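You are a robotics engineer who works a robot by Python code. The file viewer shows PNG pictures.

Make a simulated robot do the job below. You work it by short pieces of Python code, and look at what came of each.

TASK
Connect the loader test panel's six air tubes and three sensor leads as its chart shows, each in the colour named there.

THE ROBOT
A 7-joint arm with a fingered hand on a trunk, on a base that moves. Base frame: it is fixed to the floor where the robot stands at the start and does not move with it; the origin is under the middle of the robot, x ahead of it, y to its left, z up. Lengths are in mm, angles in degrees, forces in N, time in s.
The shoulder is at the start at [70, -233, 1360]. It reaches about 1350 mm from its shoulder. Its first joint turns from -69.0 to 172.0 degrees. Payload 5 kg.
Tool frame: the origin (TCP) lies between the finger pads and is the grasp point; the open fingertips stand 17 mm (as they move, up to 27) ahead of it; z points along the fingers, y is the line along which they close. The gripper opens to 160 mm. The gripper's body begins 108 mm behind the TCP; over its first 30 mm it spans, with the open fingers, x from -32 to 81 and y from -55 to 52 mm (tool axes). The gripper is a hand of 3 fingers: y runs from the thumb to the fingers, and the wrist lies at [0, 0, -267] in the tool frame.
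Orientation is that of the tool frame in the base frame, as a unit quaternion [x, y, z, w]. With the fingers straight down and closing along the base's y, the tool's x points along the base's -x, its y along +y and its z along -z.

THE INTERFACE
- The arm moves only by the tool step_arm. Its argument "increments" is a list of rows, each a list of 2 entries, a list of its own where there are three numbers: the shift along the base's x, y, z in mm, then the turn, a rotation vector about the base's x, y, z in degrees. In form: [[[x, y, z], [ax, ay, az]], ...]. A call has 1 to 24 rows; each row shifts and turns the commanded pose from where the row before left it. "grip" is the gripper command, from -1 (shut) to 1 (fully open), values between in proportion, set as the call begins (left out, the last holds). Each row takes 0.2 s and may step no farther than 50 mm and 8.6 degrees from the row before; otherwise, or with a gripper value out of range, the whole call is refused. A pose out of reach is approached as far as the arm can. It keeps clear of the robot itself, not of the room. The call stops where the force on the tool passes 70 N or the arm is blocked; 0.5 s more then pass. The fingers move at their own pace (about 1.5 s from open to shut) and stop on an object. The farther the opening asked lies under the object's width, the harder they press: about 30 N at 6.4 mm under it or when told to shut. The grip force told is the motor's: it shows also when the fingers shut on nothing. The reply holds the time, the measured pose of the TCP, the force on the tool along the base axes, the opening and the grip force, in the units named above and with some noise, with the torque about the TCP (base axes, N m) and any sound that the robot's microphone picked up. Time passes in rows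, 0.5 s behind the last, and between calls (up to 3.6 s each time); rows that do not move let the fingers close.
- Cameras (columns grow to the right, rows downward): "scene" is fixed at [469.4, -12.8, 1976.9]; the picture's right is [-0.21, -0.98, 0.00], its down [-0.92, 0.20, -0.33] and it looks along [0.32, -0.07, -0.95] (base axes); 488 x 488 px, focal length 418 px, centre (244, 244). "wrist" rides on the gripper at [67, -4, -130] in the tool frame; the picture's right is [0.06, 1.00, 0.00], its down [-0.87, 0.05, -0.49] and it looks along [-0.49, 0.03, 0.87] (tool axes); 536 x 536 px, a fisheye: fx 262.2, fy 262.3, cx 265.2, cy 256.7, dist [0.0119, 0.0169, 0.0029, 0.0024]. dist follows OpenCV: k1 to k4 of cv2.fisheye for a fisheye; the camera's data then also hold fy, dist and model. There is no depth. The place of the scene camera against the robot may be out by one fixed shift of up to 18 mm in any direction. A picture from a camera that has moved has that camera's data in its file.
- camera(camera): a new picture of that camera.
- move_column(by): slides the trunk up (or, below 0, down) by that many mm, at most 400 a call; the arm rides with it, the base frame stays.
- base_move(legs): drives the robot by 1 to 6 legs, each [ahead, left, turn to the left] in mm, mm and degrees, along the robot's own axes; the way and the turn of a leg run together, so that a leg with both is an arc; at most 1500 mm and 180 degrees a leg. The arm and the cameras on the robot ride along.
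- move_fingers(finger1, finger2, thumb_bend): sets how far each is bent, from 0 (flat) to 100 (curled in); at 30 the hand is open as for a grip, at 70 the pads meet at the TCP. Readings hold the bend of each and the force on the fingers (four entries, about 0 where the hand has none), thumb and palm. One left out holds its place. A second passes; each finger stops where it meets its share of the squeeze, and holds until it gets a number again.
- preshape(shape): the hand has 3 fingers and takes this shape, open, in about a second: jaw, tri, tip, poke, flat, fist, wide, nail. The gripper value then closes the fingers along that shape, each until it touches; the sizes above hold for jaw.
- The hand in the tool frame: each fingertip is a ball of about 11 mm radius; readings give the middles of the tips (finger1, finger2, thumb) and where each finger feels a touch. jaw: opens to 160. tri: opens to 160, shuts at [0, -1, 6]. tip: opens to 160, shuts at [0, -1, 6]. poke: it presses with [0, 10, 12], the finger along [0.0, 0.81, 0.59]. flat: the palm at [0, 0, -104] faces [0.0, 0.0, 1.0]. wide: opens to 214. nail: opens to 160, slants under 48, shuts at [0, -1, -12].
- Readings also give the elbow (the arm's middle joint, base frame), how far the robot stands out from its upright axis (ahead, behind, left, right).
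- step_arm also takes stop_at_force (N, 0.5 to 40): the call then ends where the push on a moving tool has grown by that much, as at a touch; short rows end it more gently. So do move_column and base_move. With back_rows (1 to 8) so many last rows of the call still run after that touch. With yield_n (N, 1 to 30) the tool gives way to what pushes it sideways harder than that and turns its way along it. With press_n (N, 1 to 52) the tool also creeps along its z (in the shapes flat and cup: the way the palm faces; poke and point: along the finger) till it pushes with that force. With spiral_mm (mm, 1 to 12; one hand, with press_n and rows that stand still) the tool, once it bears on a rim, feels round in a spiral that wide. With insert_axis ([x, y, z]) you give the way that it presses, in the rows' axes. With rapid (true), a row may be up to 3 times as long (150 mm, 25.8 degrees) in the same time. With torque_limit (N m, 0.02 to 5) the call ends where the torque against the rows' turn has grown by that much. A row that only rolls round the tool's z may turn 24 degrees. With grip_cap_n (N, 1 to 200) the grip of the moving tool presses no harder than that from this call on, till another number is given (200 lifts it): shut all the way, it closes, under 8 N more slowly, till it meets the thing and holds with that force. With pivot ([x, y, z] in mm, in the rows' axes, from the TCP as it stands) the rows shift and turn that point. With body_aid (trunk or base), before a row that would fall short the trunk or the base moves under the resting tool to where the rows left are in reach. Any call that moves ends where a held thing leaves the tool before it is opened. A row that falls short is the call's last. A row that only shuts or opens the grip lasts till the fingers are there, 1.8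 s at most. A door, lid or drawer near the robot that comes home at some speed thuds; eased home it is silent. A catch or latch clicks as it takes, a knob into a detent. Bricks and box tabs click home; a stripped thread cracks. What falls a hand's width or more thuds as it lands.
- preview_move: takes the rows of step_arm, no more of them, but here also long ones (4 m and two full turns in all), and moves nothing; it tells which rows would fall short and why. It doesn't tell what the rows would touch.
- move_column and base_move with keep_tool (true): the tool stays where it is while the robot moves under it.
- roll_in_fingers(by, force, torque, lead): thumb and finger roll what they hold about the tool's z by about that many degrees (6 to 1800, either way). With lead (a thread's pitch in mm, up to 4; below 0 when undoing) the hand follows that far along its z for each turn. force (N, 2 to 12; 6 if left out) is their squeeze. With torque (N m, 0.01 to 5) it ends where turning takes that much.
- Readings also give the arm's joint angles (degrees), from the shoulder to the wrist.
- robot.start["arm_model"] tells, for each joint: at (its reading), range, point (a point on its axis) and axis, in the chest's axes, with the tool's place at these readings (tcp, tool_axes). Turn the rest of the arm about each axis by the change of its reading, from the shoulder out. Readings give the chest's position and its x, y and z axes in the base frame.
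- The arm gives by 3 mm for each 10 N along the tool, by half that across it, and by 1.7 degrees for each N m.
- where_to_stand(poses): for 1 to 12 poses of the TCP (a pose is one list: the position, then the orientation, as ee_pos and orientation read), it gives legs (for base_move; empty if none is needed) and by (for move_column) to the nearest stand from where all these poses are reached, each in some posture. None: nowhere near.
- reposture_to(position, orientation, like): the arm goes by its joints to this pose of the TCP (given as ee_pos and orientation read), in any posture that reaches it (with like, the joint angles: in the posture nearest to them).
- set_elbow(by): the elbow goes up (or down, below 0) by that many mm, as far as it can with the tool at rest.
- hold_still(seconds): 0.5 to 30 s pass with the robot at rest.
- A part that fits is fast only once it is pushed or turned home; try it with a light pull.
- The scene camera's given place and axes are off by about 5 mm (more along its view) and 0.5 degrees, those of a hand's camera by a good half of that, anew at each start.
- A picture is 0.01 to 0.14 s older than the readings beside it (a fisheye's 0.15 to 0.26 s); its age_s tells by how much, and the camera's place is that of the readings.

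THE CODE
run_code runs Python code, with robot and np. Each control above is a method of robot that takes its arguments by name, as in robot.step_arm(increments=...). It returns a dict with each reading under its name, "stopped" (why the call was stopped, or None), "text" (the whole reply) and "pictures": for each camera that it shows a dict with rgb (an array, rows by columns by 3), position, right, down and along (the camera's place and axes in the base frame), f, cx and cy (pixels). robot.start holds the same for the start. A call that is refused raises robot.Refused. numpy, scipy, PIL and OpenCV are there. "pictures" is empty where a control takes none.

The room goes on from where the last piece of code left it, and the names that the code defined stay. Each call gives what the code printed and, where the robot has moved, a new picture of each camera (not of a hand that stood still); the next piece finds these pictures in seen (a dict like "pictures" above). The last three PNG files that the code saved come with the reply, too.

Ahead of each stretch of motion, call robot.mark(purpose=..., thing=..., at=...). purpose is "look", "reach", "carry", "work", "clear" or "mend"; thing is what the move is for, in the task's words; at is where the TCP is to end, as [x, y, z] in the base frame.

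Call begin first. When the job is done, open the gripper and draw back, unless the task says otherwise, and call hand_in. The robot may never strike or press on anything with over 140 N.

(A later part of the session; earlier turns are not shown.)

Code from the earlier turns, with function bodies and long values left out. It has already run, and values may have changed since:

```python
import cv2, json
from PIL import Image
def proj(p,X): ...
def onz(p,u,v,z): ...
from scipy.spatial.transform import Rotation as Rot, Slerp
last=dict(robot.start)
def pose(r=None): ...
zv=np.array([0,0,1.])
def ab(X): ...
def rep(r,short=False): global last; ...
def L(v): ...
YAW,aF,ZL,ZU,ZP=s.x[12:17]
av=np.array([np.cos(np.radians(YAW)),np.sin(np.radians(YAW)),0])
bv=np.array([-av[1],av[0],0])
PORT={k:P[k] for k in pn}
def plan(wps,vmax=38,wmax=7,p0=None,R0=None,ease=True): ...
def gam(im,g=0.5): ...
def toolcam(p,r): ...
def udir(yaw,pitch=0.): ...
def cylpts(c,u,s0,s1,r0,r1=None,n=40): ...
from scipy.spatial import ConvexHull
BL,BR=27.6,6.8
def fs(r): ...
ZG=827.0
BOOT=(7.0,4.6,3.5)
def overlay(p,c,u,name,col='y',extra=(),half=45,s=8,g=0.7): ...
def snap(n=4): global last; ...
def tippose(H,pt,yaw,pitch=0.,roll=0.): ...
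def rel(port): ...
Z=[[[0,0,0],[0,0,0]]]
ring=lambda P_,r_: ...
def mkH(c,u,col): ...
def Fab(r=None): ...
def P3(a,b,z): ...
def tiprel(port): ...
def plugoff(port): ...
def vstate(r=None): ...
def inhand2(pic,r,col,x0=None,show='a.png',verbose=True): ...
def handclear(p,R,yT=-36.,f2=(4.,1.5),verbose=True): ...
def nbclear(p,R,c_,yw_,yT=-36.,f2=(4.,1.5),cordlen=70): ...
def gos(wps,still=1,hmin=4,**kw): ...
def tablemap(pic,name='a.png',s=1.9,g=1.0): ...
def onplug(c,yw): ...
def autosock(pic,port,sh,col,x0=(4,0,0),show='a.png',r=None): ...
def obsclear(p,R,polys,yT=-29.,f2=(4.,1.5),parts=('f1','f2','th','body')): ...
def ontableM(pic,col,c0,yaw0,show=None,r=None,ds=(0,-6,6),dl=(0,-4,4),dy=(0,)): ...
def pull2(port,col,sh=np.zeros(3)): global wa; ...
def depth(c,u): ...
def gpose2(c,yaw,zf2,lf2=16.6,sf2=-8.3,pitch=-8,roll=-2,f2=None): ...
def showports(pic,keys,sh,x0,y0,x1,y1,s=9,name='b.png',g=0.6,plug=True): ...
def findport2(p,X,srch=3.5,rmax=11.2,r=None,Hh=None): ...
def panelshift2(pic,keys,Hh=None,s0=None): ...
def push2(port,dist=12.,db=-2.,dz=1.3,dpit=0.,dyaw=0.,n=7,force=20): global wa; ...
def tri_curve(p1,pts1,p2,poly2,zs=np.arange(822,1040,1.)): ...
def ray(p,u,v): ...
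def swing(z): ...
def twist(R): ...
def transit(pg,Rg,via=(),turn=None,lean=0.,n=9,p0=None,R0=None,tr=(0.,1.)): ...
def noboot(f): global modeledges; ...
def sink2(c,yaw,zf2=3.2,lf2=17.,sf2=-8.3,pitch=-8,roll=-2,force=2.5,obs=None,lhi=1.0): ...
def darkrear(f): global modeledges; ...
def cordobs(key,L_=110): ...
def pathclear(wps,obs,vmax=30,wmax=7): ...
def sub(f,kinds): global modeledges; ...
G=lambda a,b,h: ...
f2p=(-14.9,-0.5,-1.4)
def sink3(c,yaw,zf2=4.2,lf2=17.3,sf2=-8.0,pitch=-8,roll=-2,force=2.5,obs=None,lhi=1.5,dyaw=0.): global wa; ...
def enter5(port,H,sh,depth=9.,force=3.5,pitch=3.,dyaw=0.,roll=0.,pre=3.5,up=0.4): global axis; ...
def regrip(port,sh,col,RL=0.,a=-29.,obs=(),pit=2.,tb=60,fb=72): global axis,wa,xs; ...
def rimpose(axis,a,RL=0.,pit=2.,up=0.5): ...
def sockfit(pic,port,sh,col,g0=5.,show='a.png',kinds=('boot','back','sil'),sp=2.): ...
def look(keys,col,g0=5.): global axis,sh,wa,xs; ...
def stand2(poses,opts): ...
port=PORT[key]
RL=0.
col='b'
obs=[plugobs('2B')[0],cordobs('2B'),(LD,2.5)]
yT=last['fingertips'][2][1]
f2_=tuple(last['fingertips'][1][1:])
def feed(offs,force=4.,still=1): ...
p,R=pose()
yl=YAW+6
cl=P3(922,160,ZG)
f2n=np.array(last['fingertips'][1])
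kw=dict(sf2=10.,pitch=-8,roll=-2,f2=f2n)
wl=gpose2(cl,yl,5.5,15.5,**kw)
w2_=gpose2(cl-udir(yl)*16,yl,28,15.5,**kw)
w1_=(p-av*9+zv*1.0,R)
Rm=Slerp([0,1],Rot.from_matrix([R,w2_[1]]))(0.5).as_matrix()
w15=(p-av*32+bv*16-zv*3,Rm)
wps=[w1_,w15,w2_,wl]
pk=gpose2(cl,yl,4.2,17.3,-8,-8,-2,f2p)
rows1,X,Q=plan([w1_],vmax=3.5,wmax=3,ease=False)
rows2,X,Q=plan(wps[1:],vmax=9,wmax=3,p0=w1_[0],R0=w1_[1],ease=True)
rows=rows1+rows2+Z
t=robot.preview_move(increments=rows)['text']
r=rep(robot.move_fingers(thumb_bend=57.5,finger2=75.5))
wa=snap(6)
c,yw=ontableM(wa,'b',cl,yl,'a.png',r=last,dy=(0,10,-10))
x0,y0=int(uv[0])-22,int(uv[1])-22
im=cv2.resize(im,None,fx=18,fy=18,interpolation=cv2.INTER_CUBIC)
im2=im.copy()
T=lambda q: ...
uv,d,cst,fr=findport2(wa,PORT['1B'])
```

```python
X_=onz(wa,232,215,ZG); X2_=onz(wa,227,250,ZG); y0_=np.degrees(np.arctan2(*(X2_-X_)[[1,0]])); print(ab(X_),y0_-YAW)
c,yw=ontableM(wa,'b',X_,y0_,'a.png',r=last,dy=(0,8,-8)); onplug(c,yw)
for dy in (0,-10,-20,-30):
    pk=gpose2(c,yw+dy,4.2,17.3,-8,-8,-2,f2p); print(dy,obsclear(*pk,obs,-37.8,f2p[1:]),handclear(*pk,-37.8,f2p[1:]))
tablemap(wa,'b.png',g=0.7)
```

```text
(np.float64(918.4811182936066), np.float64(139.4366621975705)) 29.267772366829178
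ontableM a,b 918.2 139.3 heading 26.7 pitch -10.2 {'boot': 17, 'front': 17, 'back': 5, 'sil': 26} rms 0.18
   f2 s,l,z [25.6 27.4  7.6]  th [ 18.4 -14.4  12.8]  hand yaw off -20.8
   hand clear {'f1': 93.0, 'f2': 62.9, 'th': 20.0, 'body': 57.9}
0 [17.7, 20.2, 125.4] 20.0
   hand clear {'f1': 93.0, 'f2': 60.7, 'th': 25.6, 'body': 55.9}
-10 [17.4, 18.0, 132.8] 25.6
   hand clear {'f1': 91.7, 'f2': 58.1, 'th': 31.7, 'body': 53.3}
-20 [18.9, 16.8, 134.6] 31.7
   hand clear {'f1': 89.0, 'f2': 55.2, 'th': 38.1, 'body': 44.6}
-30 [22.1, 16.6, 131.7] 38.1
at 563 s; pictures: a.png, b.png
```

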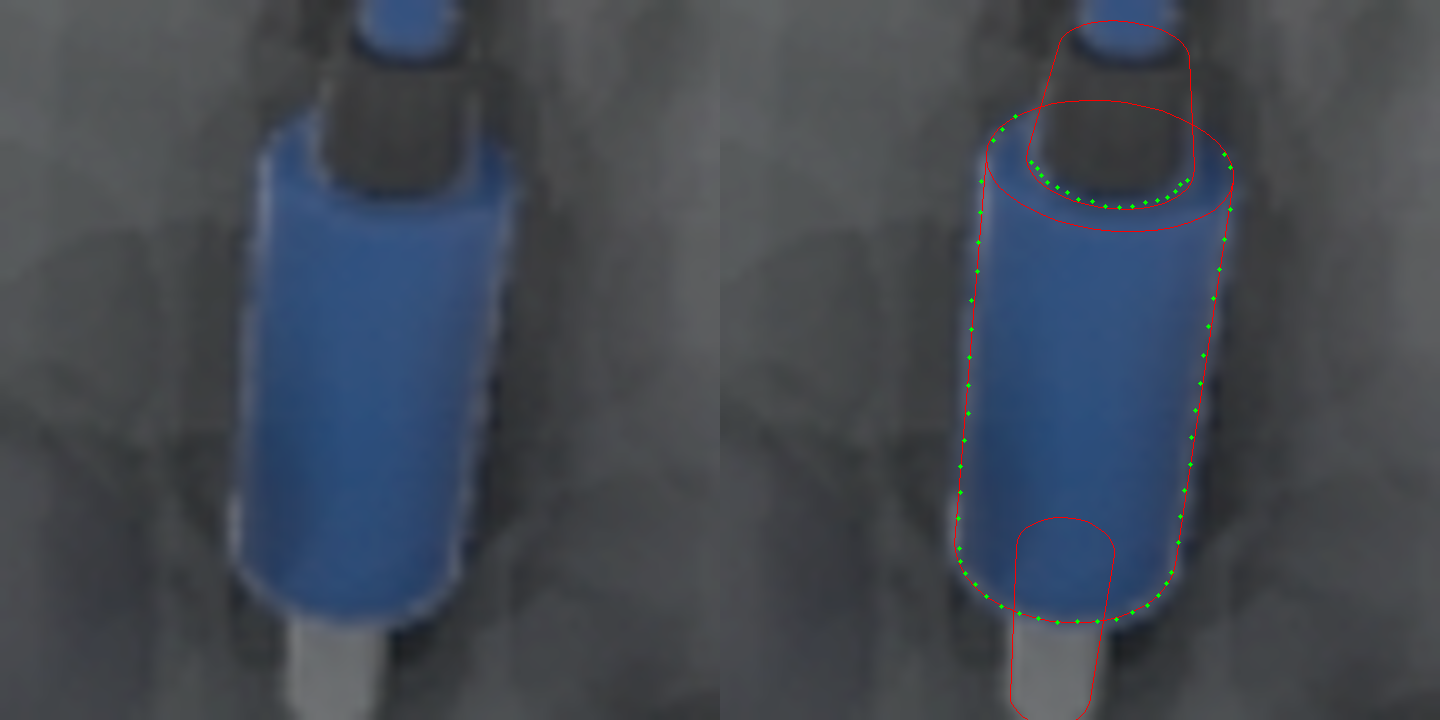

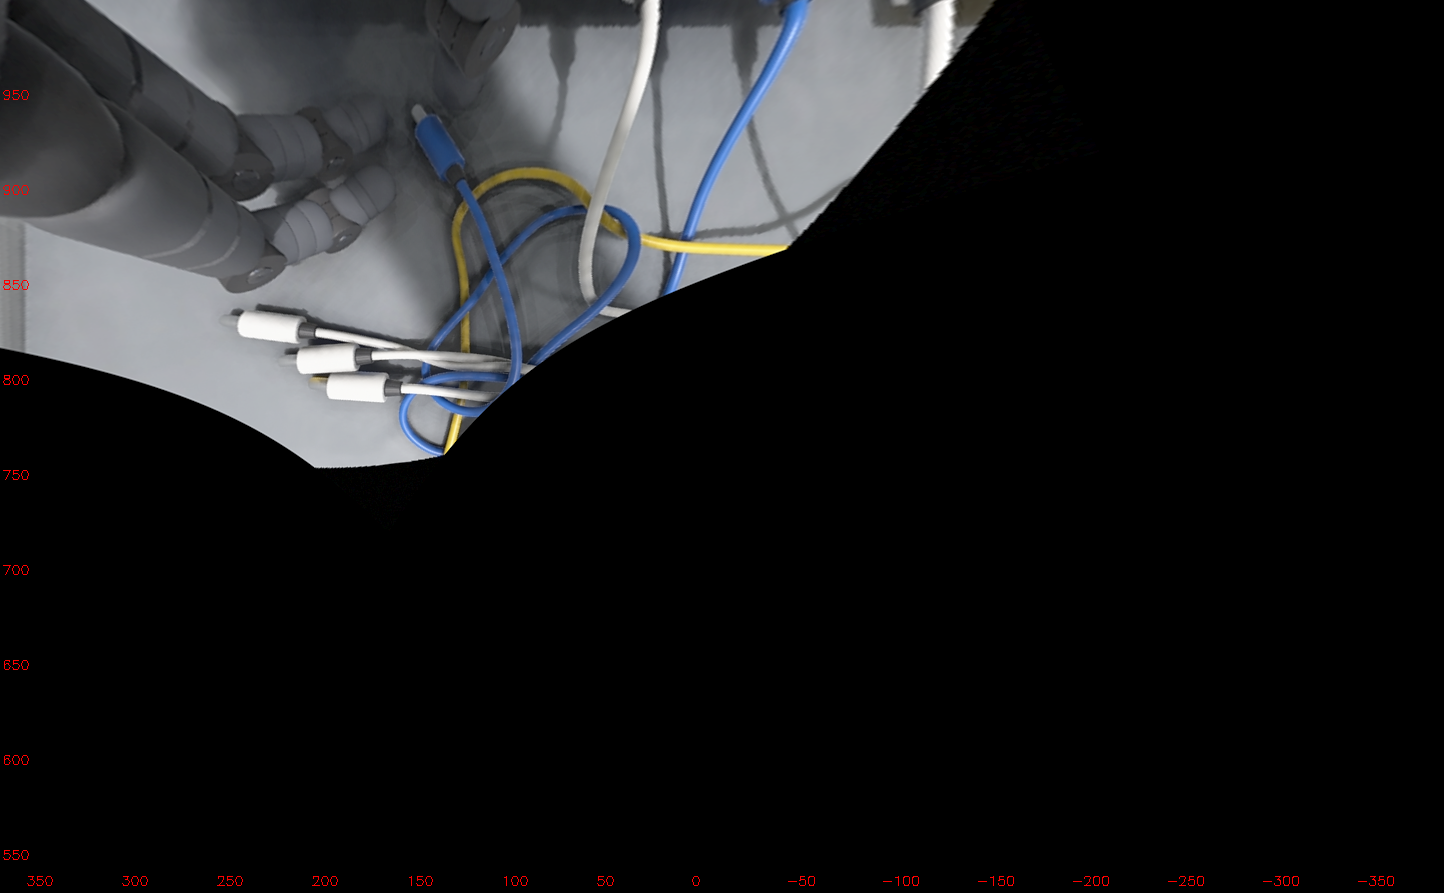

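```python
cw4=P3(829,226,ZG)
kw=dict(pitch=-8,roll=-2,f2=f2p)
wps=[gpose2(c,yw-9,10,23,sf2=6,**kw),gpose2(c,yw-1,7,19,sf2=-7,**kw),gpose2(c,yw,4.2,17.3,sf2=-8.5,**kw)]
rows,X,Q=plan(wps,vmax=7,wmax=4,ease=False)
ycord=([P3(800,124,822),P3(875,126,822),P3(895,118,822),P3(908,100,822),P3(908,80,822)],2.5)
own=([c-udir(yw)*9+zv*3,c+udir(yw)*9],7.0)
for x_,q in zip(X,Q): print(obsclear(x_,q.as_matrix(),obs[:2]+[ycord,own],-39.3,f2p[1:]),nbclear(x_,q.as_matrix(),cw4,YAW+80,-39.3,f2p[1:])['f1'],handclear(x_,q.as_matrix(),-39.3,f2p[1:],False))
t=robot.preview_move(increments=rows)['text']; assert t.startswith('every row'),t
robot.mark(purpose='reach',thing='blue air tube for valve island 2A',at=L(wps[-1][0]))
r=rep(robot.step_arm(increments=rows+Z*2,stop_at_force=2.5)); fs(r); Fab(r)
wa=snap(4); c,yw=ontableM(wa,'b',c,yw,'a.png',r=last); onplug(c,yw)
```

```text
[29.8, 35.1, 36.8, 3.4] (17.3, 24.0, 6.2) 10.8
[27.8, 33.1, 32.6, 5.1] (15.2, 20.0, 7.6) 10.8
[25.9, 30.7, 26.4, 6.2] (14.9, 17.9, 8.3) 11.5
[24.0, 28.3, 20.3, 4.3] (17.6, 16.2, 8.5) 12.8
[22.2, 25.7, 14.2, 3.3] (22.3, 14.2, 8.0) 16.0
[20.5, 23.2, 8.6, 3.0] (28.6, 11.0, 6.4) 19.3
[17.0, 19.6, 2.2, 0.4] (33.9, 7.4, 2.7) 19.8
ee_pos [905.2, 6.1, 828.8] | contact_force [0.6, 0.6, 0.9] | moment [0.02, 0.0, -0.03] | opening 42.8 | grip_force 0.6 | joint angles [37.9, 19.1, -11.9, 54.0, -36.1, -77.5, -81.0] | elbow [375.7, -153.2, 1141.0]  
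     ['mean force: [0.15, 0.43, 1.0]', "joints allow a turn about the tool's z of: [360.0, -190.0]"]
   tips [[14.9, 15.9, -9.4], [-14.7, 0.3, -1.5], [0.3, -38.9, 5.5]] [72.0, 75.0, 57.0] ff [0.0, 0.1, 0.1, 0.0, 0.1, 0.0] dist 42.6
   F mean a,b,z [0.1 0.4 1. ] now [0.5 0.7 0.9]
ontableM a,b 917.7 138.1 heading 27.1 pitch -11.2 {'boot': 17, 'front': 17, 'back': 2, 'sil': 22} rms 0.36
   f2 s,l,z [-8.4 17.6  3.5]  th [ -1.1 -24.    8.3]  hand yaw off -0.4
at 566 s; pictures: scene, wrist, a.png
```

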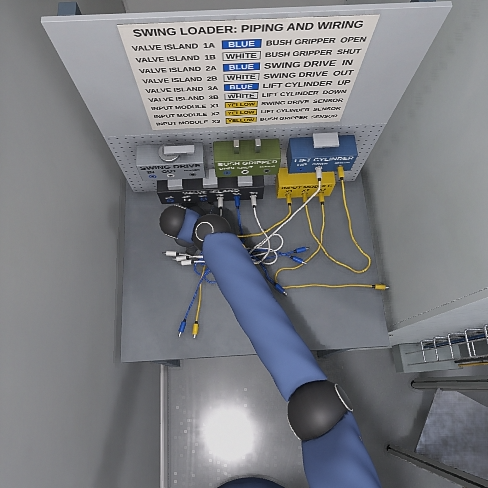

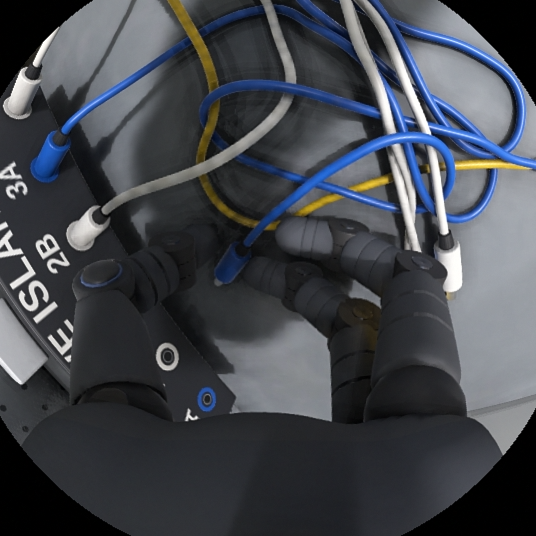

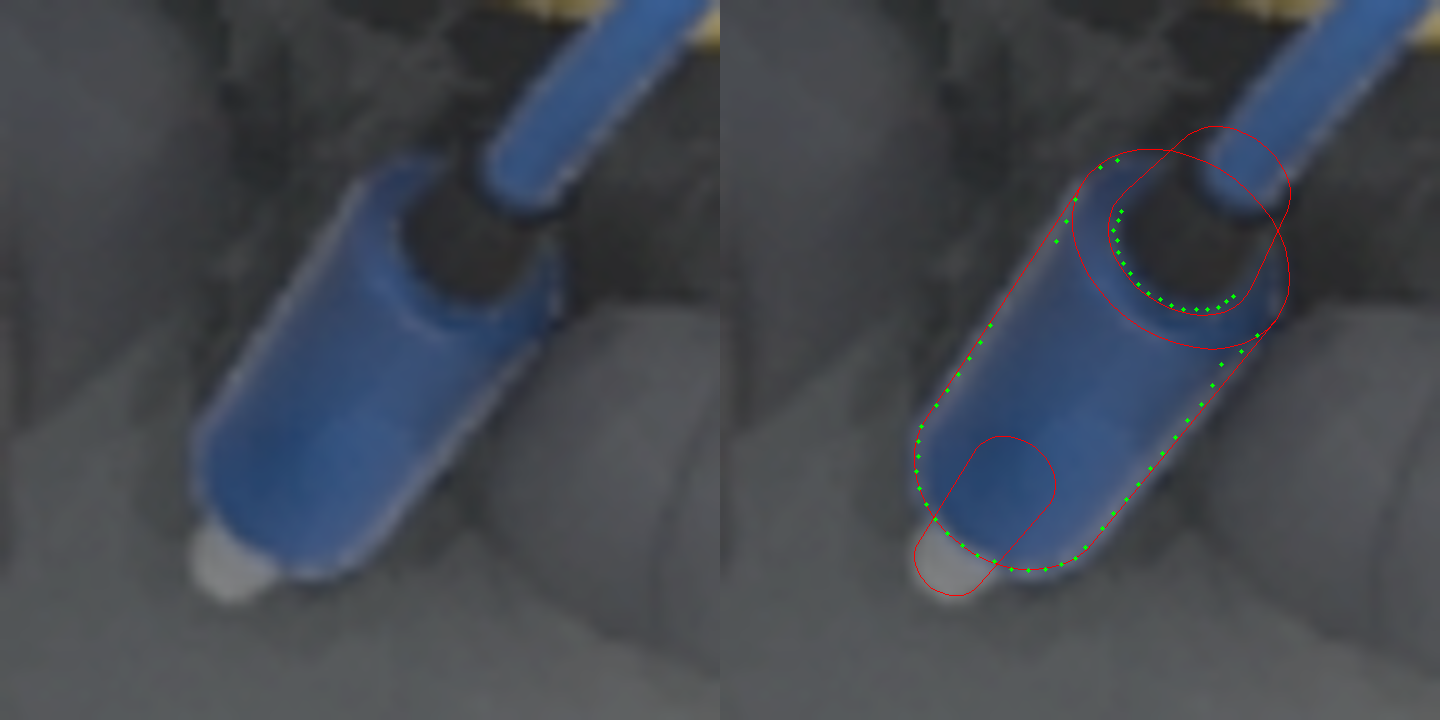

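```python
r=rep(robot.move_fingers(thumb_bend=64.7)); fs(r); Fab(r); vstate()
wa=snap(4); cH,uH,x=inhand2(wa,last,col,x0=(-13,-12,7,33,18)); H=mkH(cH,uH,col)
p,R=pose(); print('plug z',(p+R@cH)[2],'pitch',np.degrees(np.arcsin((R@uH)[2])))
```

```text
ee_pos [905.4, 6.0, 830.0] | contact_force [0.3, -0.9, 4.0] | moment [-0.05, -0.07, 0.03] | opening 29.7 | grip_force 9.6 | joint angles [37.9, 19.2, -12.1, 54.2, -36.0, -77.5, -80.9] | elbow [375.7, -155.0, 1143.8]  
     ['mean force: [0.27, -0.44, 2.15]', 'touch: [-, [-10.9, -2.7, 3.3], [-1.5, -18.2, 7.5]]']
   tips [[15.2, 15.8, -8.9], [-15.1, 2.9, 0.4], [-0.4, -23.1, 4.2]] [72.0, 74.0, 65.0] ff [0.0, 9.2, 0.1, 0.1, 10.7, 0.1] dist 30.1
   F mean a,b,z [ 0.3 -0.4  2.2] now [ 0.4 -0.8  4. ]
   dist 30.1  f2 touch offset [ 4.2 -5.6  2.9] 7.6  thumb offset [-1.1  4.9  3.3]
inhand c [-15.15 -13.71   8.64] phi,tilt [30.88 18.45] sd [0.91 0.15 1.4  0.37 0.75] dT 15.7 d2 15.1 dM 1.8 s_T -22.6 s_2 -24.5 tip [-37.78 -27.25  17.44] {'boot': 17, 'front': 15, 'back': 2, 'sil': 8} rms 0.20
plug z 826.1236038123966 pitch -7.391737842256841
at 567 s; pictures: scene, wrist, a.png
```

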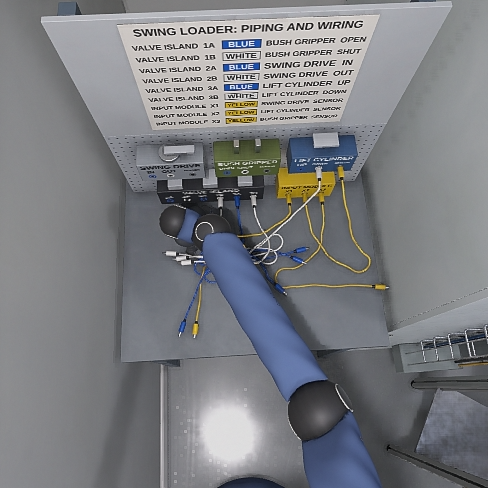

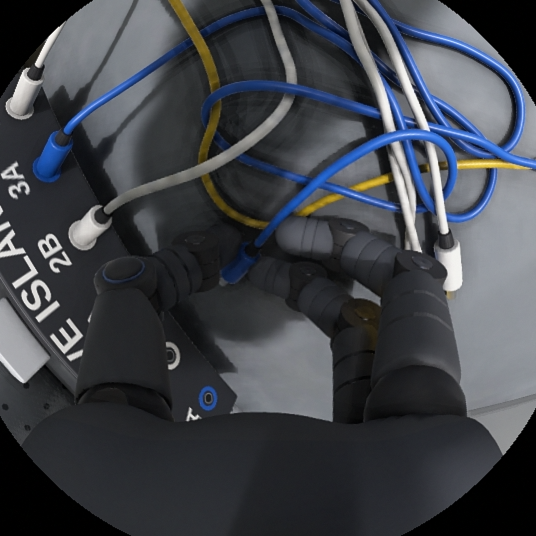

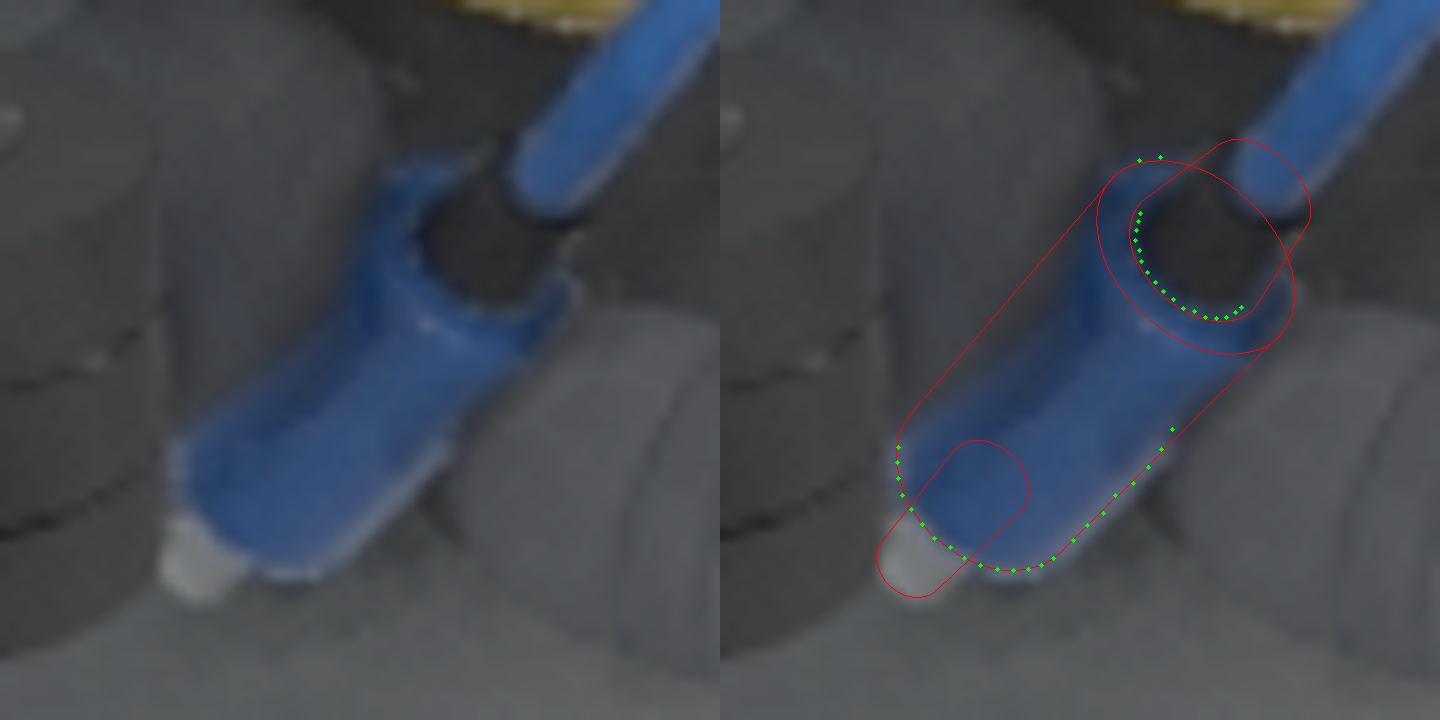

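```python
r=rep(robot.move_fingers(thumb_bend=65.5,finger2=80)); fs(r); Fab(r); vstate()
wa=snap(4); cH,uH,x=inhand2(wa,last,col,x0=x); H=mkH(cH,uH,col)
p,R=pose(); print('plug z',(p+R@cH)[2],'pitch',np.degrees(np.arcsin((R@uH)[2])))
```

```text
ee_pos [905.4, 6.1, 829.5] | contact_force [1.1, -0.3, 2.7] | moment [-0.1, -0.05, -0.03] | opening 31.4 | grip_force 15.7 | joint angles [37.9, 19.2, -12.1, 54.1, -35.9, -77.5, -80.9] | elbow [375.7, -155.0, 1143.8]  
     ['mean force: [-0.51, 0.15, 2.98]', 'touch: [-, [-11.0, -6.8, -0.9], [-3.4, -19.3, 5.9]]']
   tips [[15.2, 15.8, -8.9], [-15.2, -0.9, -6.3], [0.3, -24.8, 6.1]] [72.0, 76.0, 64.0] ff [0.0, 14.3, 0.1, 0.1, 16.7, 0.0] dist 31.1
   F mean a,b,z [-0.5  0.1  3. ] now [ 1.1 -0.1  2.7]
   dist 31.1  f2 touch offset [ 4.2 -5.9  5.4] 9.0  thumb offset [-3.7  5.5 -0.2]
inhand c [-16.33 -17.39   7.73] phi,tilt [27.37 16.72] sd [1.41 0.28 2.09 0.75 1.05] dT 14.3 d2 17.9 dM 2.1 s_T -25.2 s_2 -26.1 tip [-39.98 -29.63  15.73] {'boot': 9, 'front': 17, 'back': 0, 'sil': 13} rms 0.59
plug z 827.7863153740444 pitch -6.59517610641307
at 568 s; pictures: scene, wrist, a.png
```

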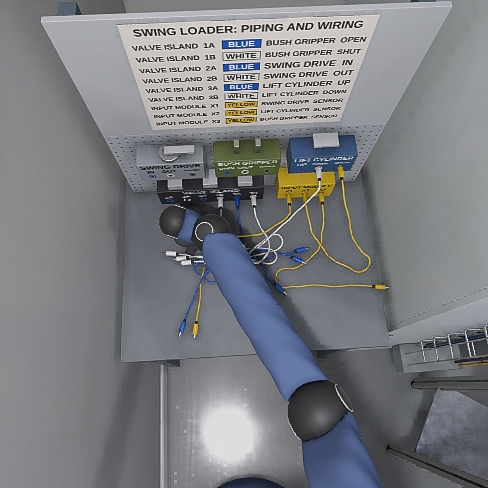

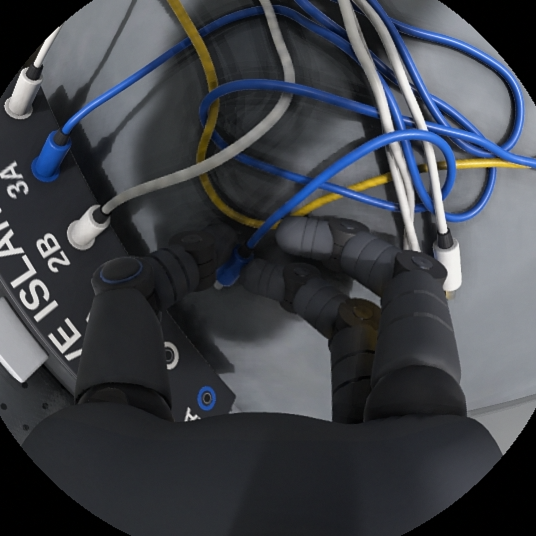

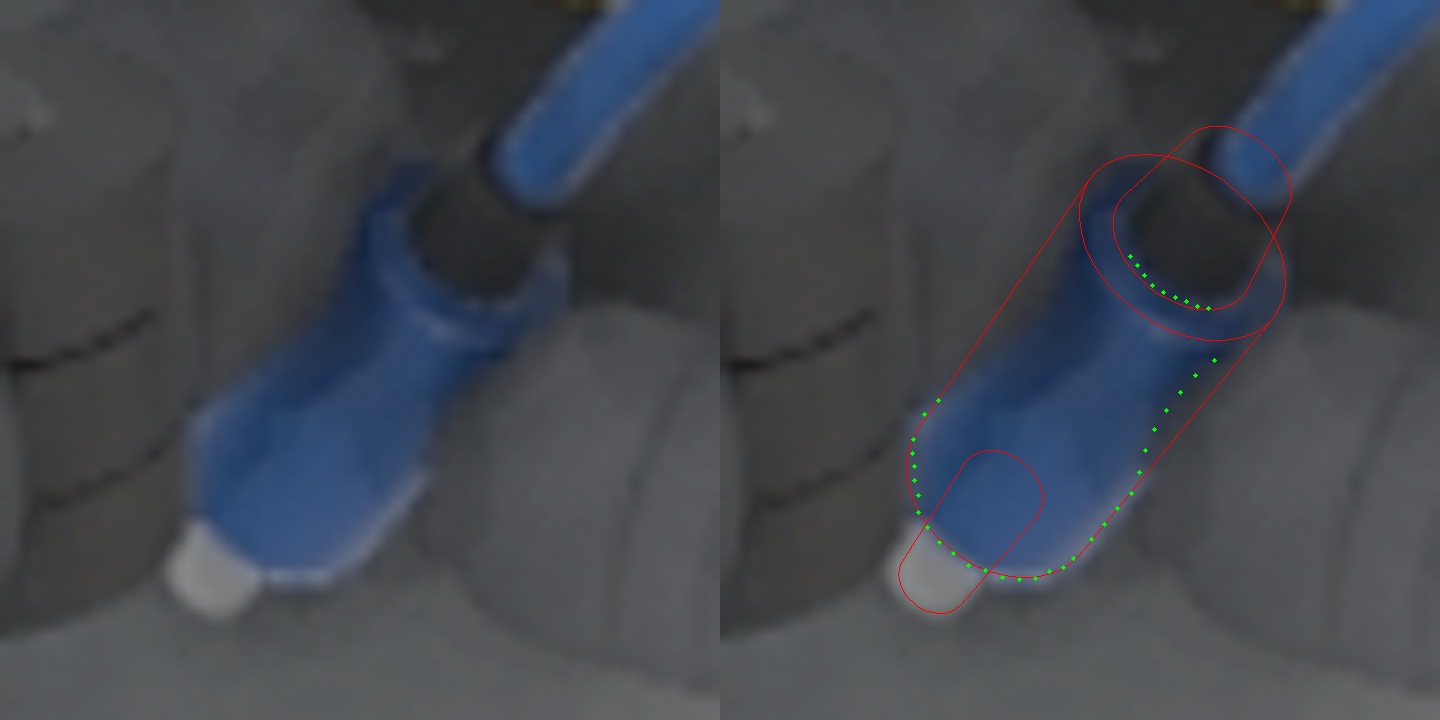

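```python
pg,Rg=tippose(H,port+av*0.2+bv*1.0-zv*0.3-av*11+zv*0.5,YAW,0,RL); p,R=pose()
robot.mark(purpose='carry',thing='blue air tube to valve island 2A',at=L(tippose(H,port+av*14,YAW,0,RL)[0]))
Rm=Slerp([0,1],Rot.from_matrix([R,Rg]))(0.55).as_matrix()
wps=[(p+zv*12,R),(p*0.5+pg*0.5+zv*12-av*6,Rm),(pg,Rg)]
X,Q=pathclear(wps,obs,vmax=12,wmax=5)
r=gos(wps,vmax=12,wmax=5,still=2); fs(r); Fab(r); vstate()
wa=snap(6); cH,uH,x=inhand2(wa,last,col,x0=x); H=mkH(cH,uH,col)
sh=panelshift2(wa,['1A','1B'],H); rel(port+sh)
overlay(wa,port+sh-av*20,av,'b.png',col,extra=[ring(port+sh,9.6)])
```

```text
obs min [ 22.8  21.9 124.7] at [0 9 0] box 27.0 rows 9
sim end q [ 39.  18. -12.  56. -23. -84. -66.] min margin 31 min clear 73 rows 9
sim end q [ 39.  18. -12.  56. -23. -84. -66.] min margin 31 min clear 73 rows 9
   hand clear start 27 min 27 end 33
ee_pos [923.7, -2.4, 872.1] | contact_force [-0.5, 0.4, -0.3] | moment [-0.02, -0.01, 0.07] | opening 30.6 | grip_force 17.7 | joint angles [38.6, 18.2, -11.4, 56.6, -23.7, -83.9, -65.6] | elbow [377.1, -144.0, 1147.8]  
     ['mean force: [-0.41, 0.2, -0.21]', 'touch: [-, [-11.6, -7.2, -3.6], [-4.4, -17.7, 2.0]]', "joints allow a turn about the tool's z of: [360.0, -210.0]"]
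   tips [[15.2, 15.8, -8.9], [-15.2, -0.9, -6.3], [0.8, -24.1, 5.4]] [72.0, 76.0, 64.0] ff [0.0, 17.5, 0.0, 0.0, 17.5, 0.0] dist 30.5
   F mean a,b,z [-0.4  0.1 -0.2] now [-0.6  0.3 -0.3]
   dist 30.5  f2 touch offset [ 3.6 -6.3  2.7] 7.7  thumb offset [-5.2  6.4 -3.4]
inhand c [-14.19 -15.78   2.34] phi,tilt [27.73 18.18] sd [2.73 0.39 3.99 0.64 1.75] dT 15.5 d2 15.0 dM 0.8 s_T -21.8 s_2 -22.2 tip [-37.57 -28.07  11.01] {'boot': 11, 'front': 10, 'back': 0, 'sil': 4} rms 0.15
      1A [ 1.6 -1.5] cost 0.14 vis 1.00
      1B [ 1.  -1.3] cost 0.02 vis 1.00
   panel shift a,b,z [-0.   1.6 -0.9] cost 1.2
   tip rel. port: along -13.1 left 2.6 up 2.9 | yaw -0.2 pitch -1.4
at 570 s; pictures: scene, wrist, a.png, b.png
```

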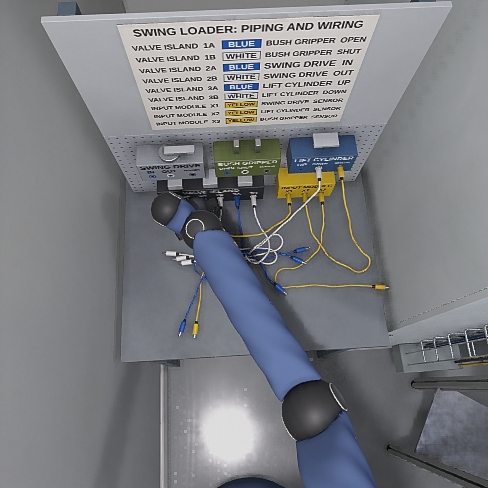

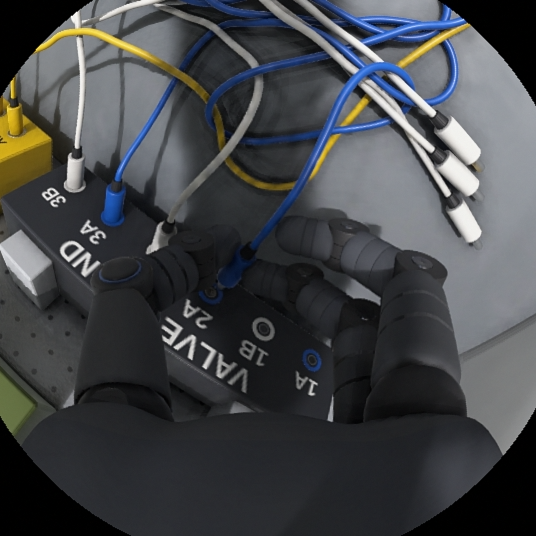

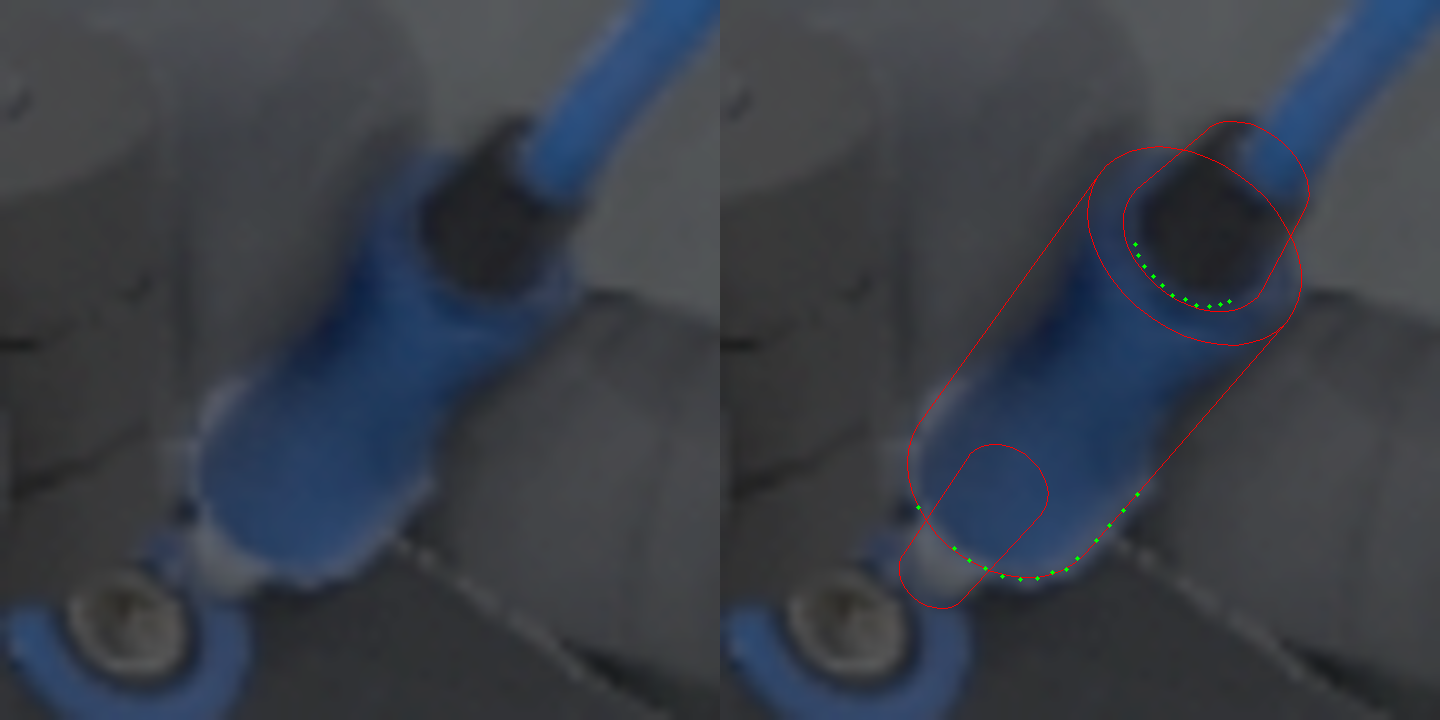

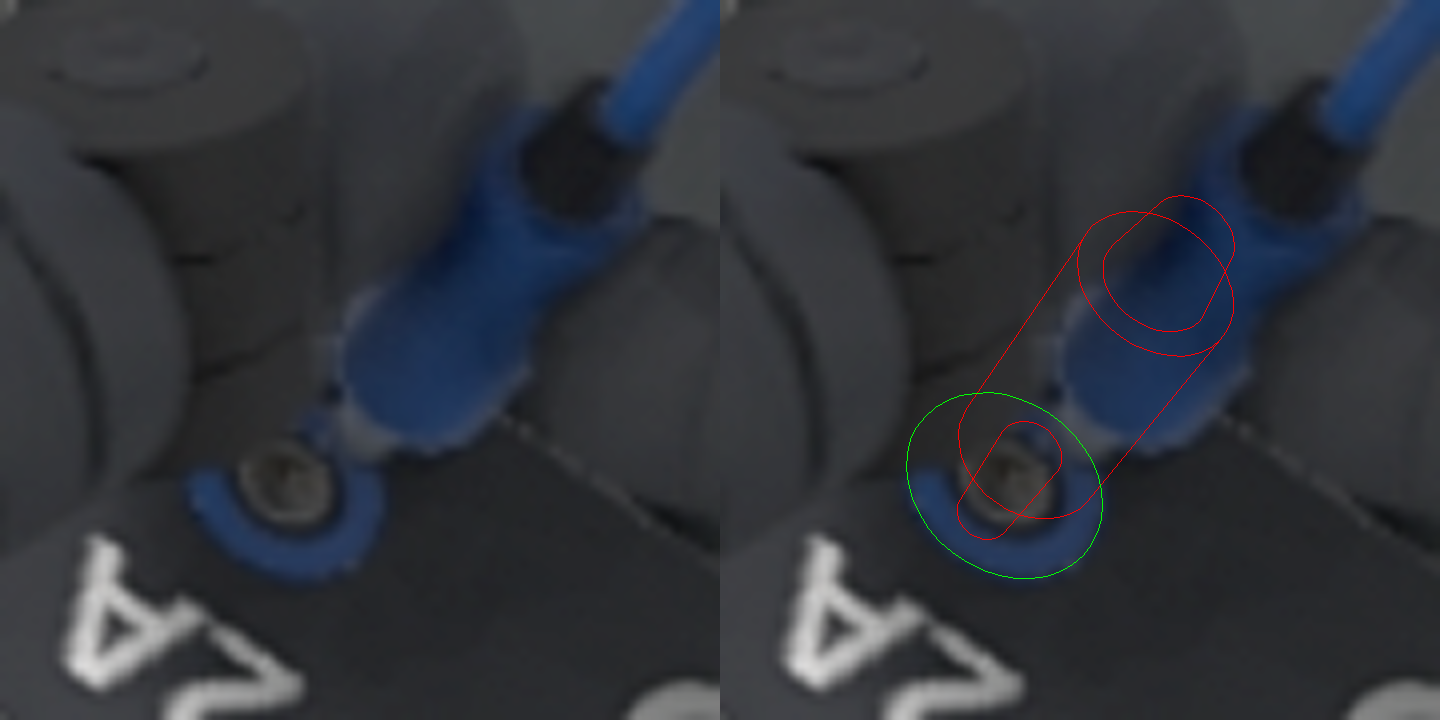

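```python
wa=snap(24); tc=toolcam(wa,last)
def zoomtool(pic,plugs,name,half=24,s=16,g=0.5,cen=None):
    tc=toolcam(pic,last); uv=proj(tc,plugs[0][0]+plugs[0][1]*4) if cen is None else cen; x0,y0=int(uv[0])-half,int(uv[1])-half
    im=cv2.resize(gam(pic['rgb'],g)[y0:y0+2*half,x0:x0+2*half],None,fx=s,fy=s,interpolation=cv2.INTER_CUBIC); im2=im.copy()
    T=lambda q:np.round((q-[x0,y0]+.5)*s-.5).astype(np.int32)
    for (c_,u_),cc in zip(plugs,[(255,0,0),(0,255,0),(255,255,0)]):
        for a_,b_,r0,r1 in [(-BL/2,BL/2,BR,BR),(BL/2,BL/2+12.5,3,2.55),(-BL/2,-BL/2+.01,BR,BR),(-BL/2-BOOT[0],-BL/2,BOOT[2],BOOT[1])]:
            q=proj(tc,cylpts(c_,u_,a_,b_,r0,r1)); cv2.polylines(im2,[T(q[ConvexHull(q).vertices])],True,cc,1)
    Image.fromarray(np.hstack([im,im2])).save(name)
cH,uH,x=inhand2(wa,last,col,x0=x,show=None)
zoomtool(wa,[(cH,uH)],'b.png',half=34,s=11)
```

```text
inhand c [-14.73 -15.41   3.12] phi,tilt [28.05 18.3 ] sd [1.25 0.21 1.83 0.4  0.88] dT 15.8 d2 14.8 dM 1.5 s_T -22.2 s_2 -22.8 tip [-38.03 -27.82  11.85] {'boot': 16, 'front': 13, 'back': 0, 'sil': 5} rms 0.17
at 570 s; pictures: b.png
```

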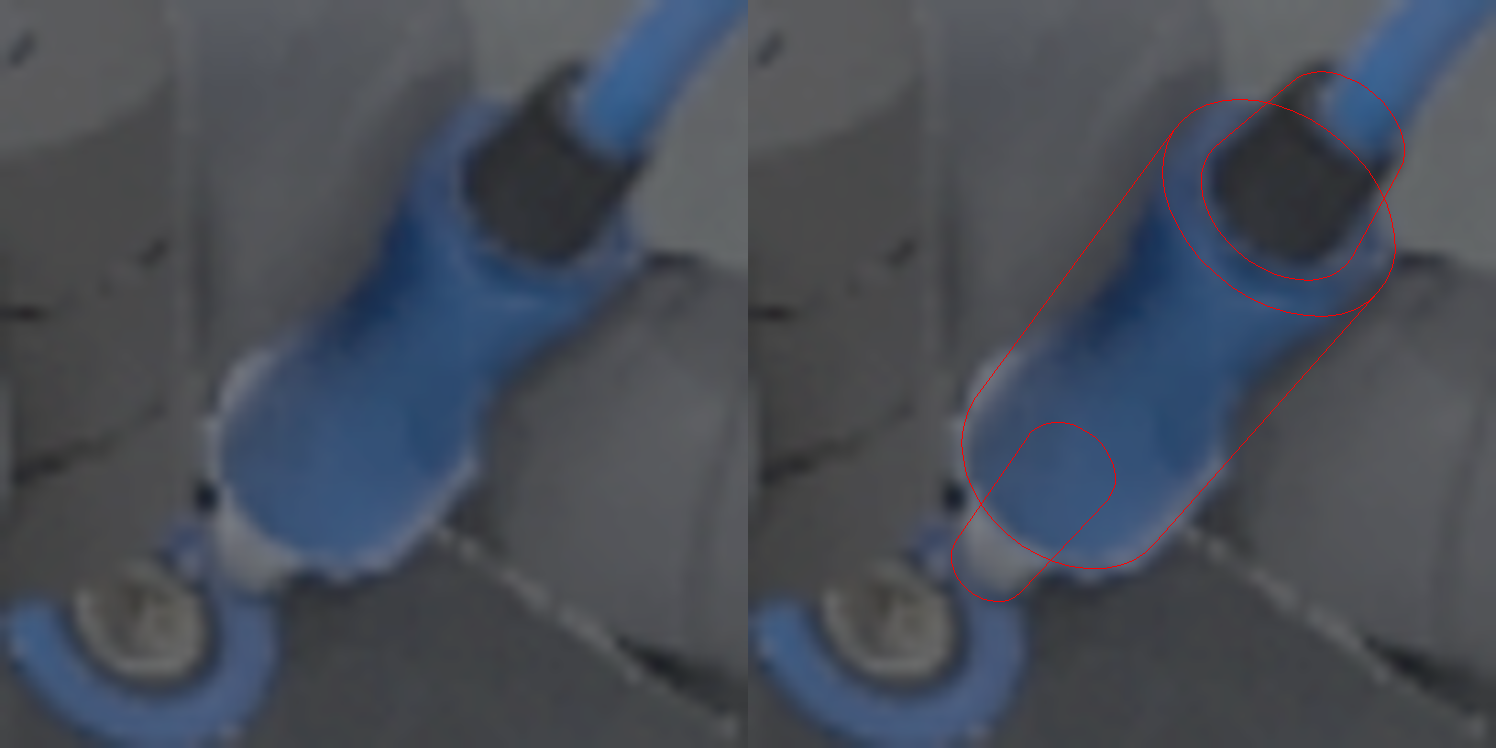

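```python
H=mkH(cH,uH,col); sh=panelshift2(wa,['1A','1B'],H); rel(port+sh)
robot.mark(purpose='work',thing='blue air tube into valve island 2A',at=L(tippose(H,port+av*14,YAW,0,RL)[0]))
r=enter5(port,H,sh,depth=9,pitch=0,roll=RL,up=0.2,force=6,pre=4.5)
wa=snap(6); sh=panelshift2(wa,['1A','1B'],H,s0=sh); axis=port+sh; tiprel(axis); plugoff(axis)
cH2,uH2,x2=inhand2(wa,last,col,x0=x,show='b.png'); H_=H; H=mkH(cH2,uH2,col); rel(port+sh); H=H_
xs=autosock(wa,port,sh,col,x0=(7,0,0),show='a.png')
```

```text
1A [ 1.6 -1.5] cost 0.14 vis 1.00
      1B [ 1.  -1.3] cost 0.02 vis 1.00
   panel shift a,b,z [-0.   1.6 -0.9] cost 1.2
   tip rel. port: along -12.6 left 2.9 up 2.2 | yaw -0.5 pitch -1.4
   box 10.6 link 16.6 rows 4+8
ee_pos [942.6, -8.7, 870.2] | contact_force [-2.4, 1.2, -0.1] | moment [0.0, 0.01, 0.02] | opening 32.1 | grip_force 11.2 | joint angles [40.5, 19.1, -14.2, 53.2, -22.5, -80.9, -65.5] | elbow [392.5, -143.5, 1160.5]  
     ['touch: [-, [-10.9, -7.9, -2.4], [-3.4, -19.3, 3.1]]', "joints allow a turn about the tool's z of: [360.0, -210.0]"]
   tips [[15.2, 15.8, -8.9], [-14.3, -1.4, -6.0], [0.4, -26.1, 5.2]] [72.0, 77.0, 63.0] ff [0.0, 11.5, 0.0, 0.0, 11.0, 0.0] dist 30.8
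   F mean a,b,z [-2.6  0.8 -0.1] now [-2.6  0.8 -0.1]
   dist 30.8  f2 touch offset [ 3.4 -6.5  3.6] 8.2  thumb offset [-3.8  6.8 -2.1]
      1B [1.2 0.6] cost 0.03 vis 0.99
   panel shift a,b,z [-0.   2.8 -0.3] cost 0.9
    f2 [-30.6  13.    4.4] th [-28.6 -17.5  -0.2] touch-f2 [-29.4   5.    2.7] touch-th [-29.   -9.4   0.1]
   touch mid rel. axis [-29.2  -2.2   1.4]
inhand c [-14.16 -16.68   3.56] phi,tilt [26.45 19.26] sd [3.67 0.78 4.73 4.57 6.2 ] dT 15.6 d2 15.3 dM 0.6 s_T -21.6 s_2 -23.3 tip [-37.66 -28.36  12.73] {'boot': 14, 'front': 0, 'back': 2, 'sil': 0} rms 0.19
   tip rel. port: along 6.8 left -1.5 up -0.0 | yaw 0.8 pitch -1.3
   socket fit gap 5.5 yaw 3.0 pitch 1.0 db -0.0 dz -0.0 sd [1.9 0.7 2.9] {'boot': 14, 'front': 0, 'back': 2, 'sil': 0} rms 0.19
at 573 s; pictures: scene, wrist, b.png, a.png
```

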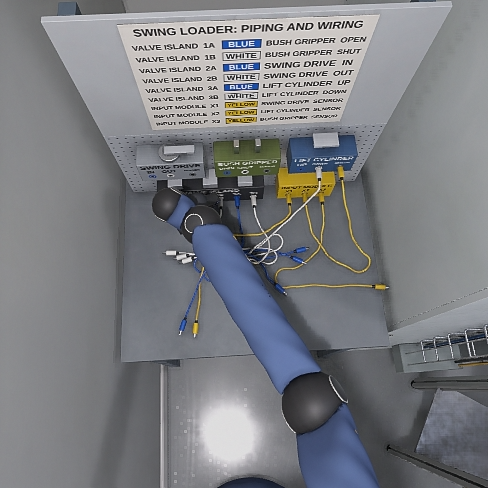

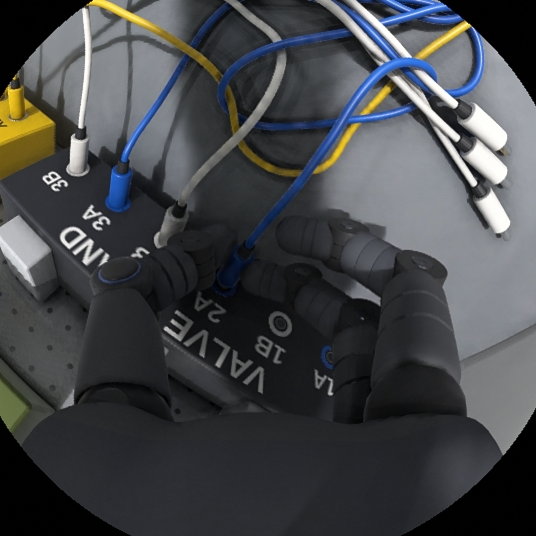

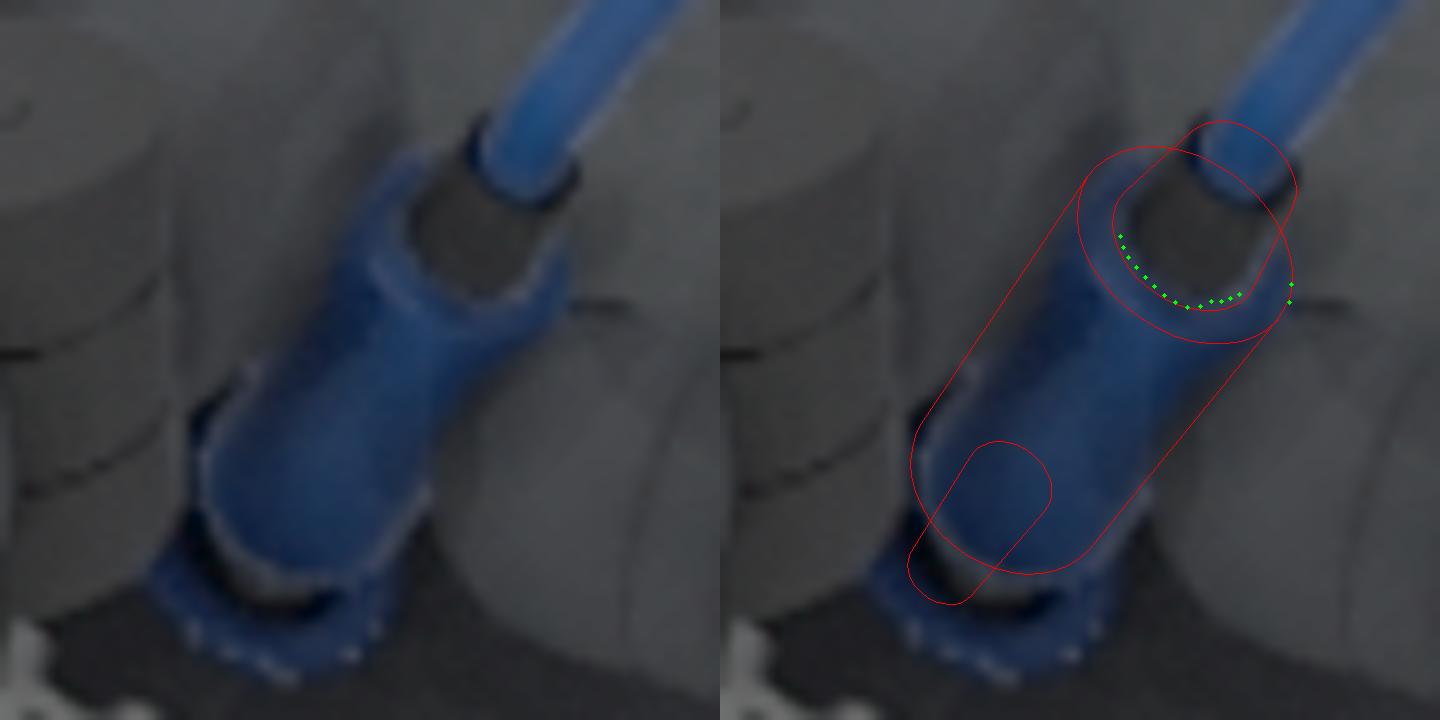

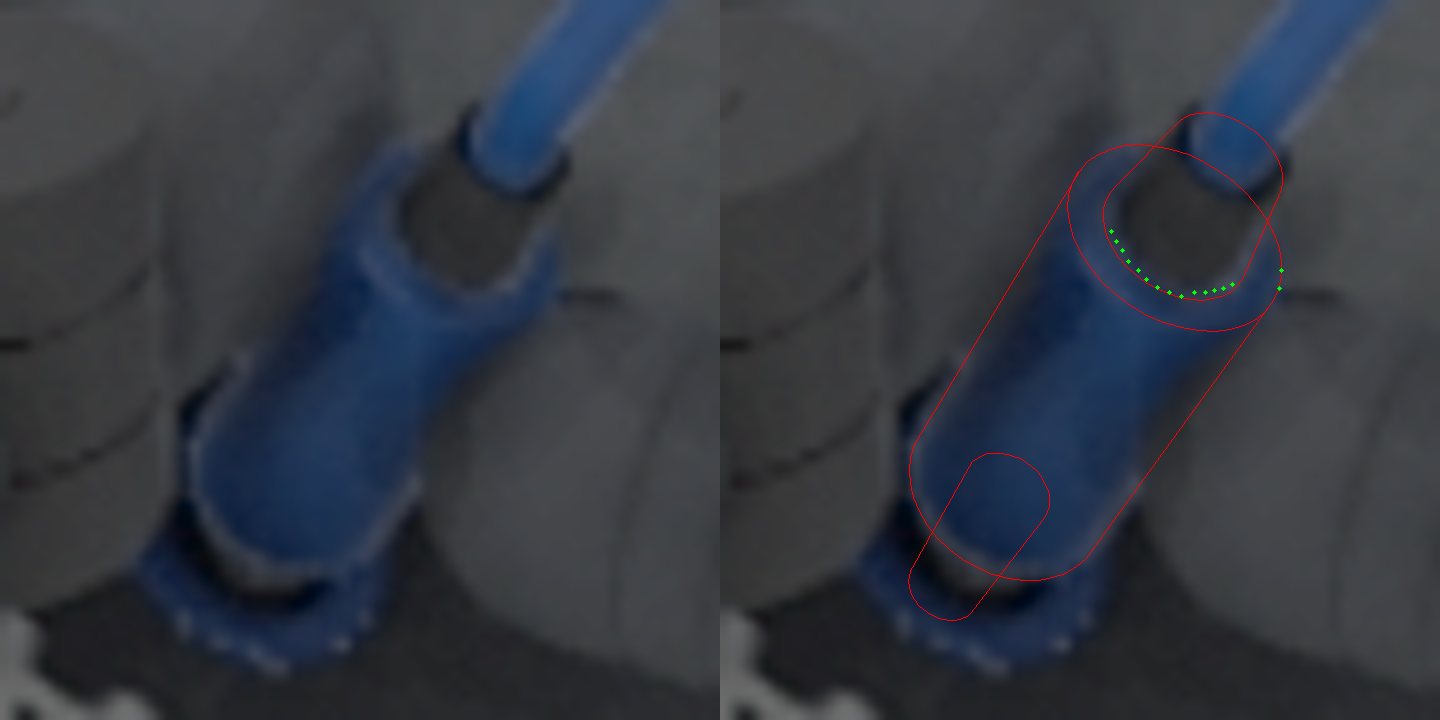

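```python
r=rep(robot.move_fingers(thumb_bend=65.5,finger2=80)); fs(r); Fab(r); vstate()
o=look(['1A','1B'],col,g0=6.)
```

```text
ee_pos [943.2, -9.4, 871.2] | contact_force [0.2, -1.9, 0.1] | moment [-0.02, 0.03, 0.0] | opening 29.6 | grip_force 21.7 | joint angles [40.6, 19.1, -14.3, 53.1, -22.4, -80.9, -65.5] | elbow [394.6, -144.0, 1159.8]  
     ['mean force: [-0.96, -0.39, -0.38]', 'touch: [-, [-10.0, -4.7, 1.3], [-4.5, -16.0, 3.8]]']
   tips [[15.2, 15.8, -8.9], [-14.8, 0.1, -4.9], [-0.1, -21.9, 7.2]] [72.0, 76.0, 67.0] ff [0.1, 22.8, 0.1, 0.0, 19.9, 0.1] dist 29.1
   F mean a,b,z [-0.9 -0.5 -0.4] now [ 0.5 -1.9  0.1]
   dist 29.1  f2 touch offset [ 4.8 -4.8  6.2] 9.2  thumb offset [-4.4  5.9 -3.4]
      1B [ 1.1 -1.9] cost 0.03 vis 1.00
   panel shift a,b,z [ 0.   1.5 -1.4] cost 1.4
    f2 [-29.   13.4   3.2] th [-28.  -15.   -3.1] touch-f2 [-29.    5.6  -1.7] touch-th [-27.9  -7.2  -1.2]
   touch mid rel. axis [-28.5  -0.8  -1.5]
   sockfit gap 6.0 yaw 0.0 pitch 0.0 db 0.0 dz 0.0 sd [31622.8     6.      6. ] {'boot': 0, 'front': 0, 'back': 0, 'sil': 0} rms 9.00
   rear [-33.6  -0.    0. ] link 18.5
at 574 s; pictures: scene, wrist, a.png
```

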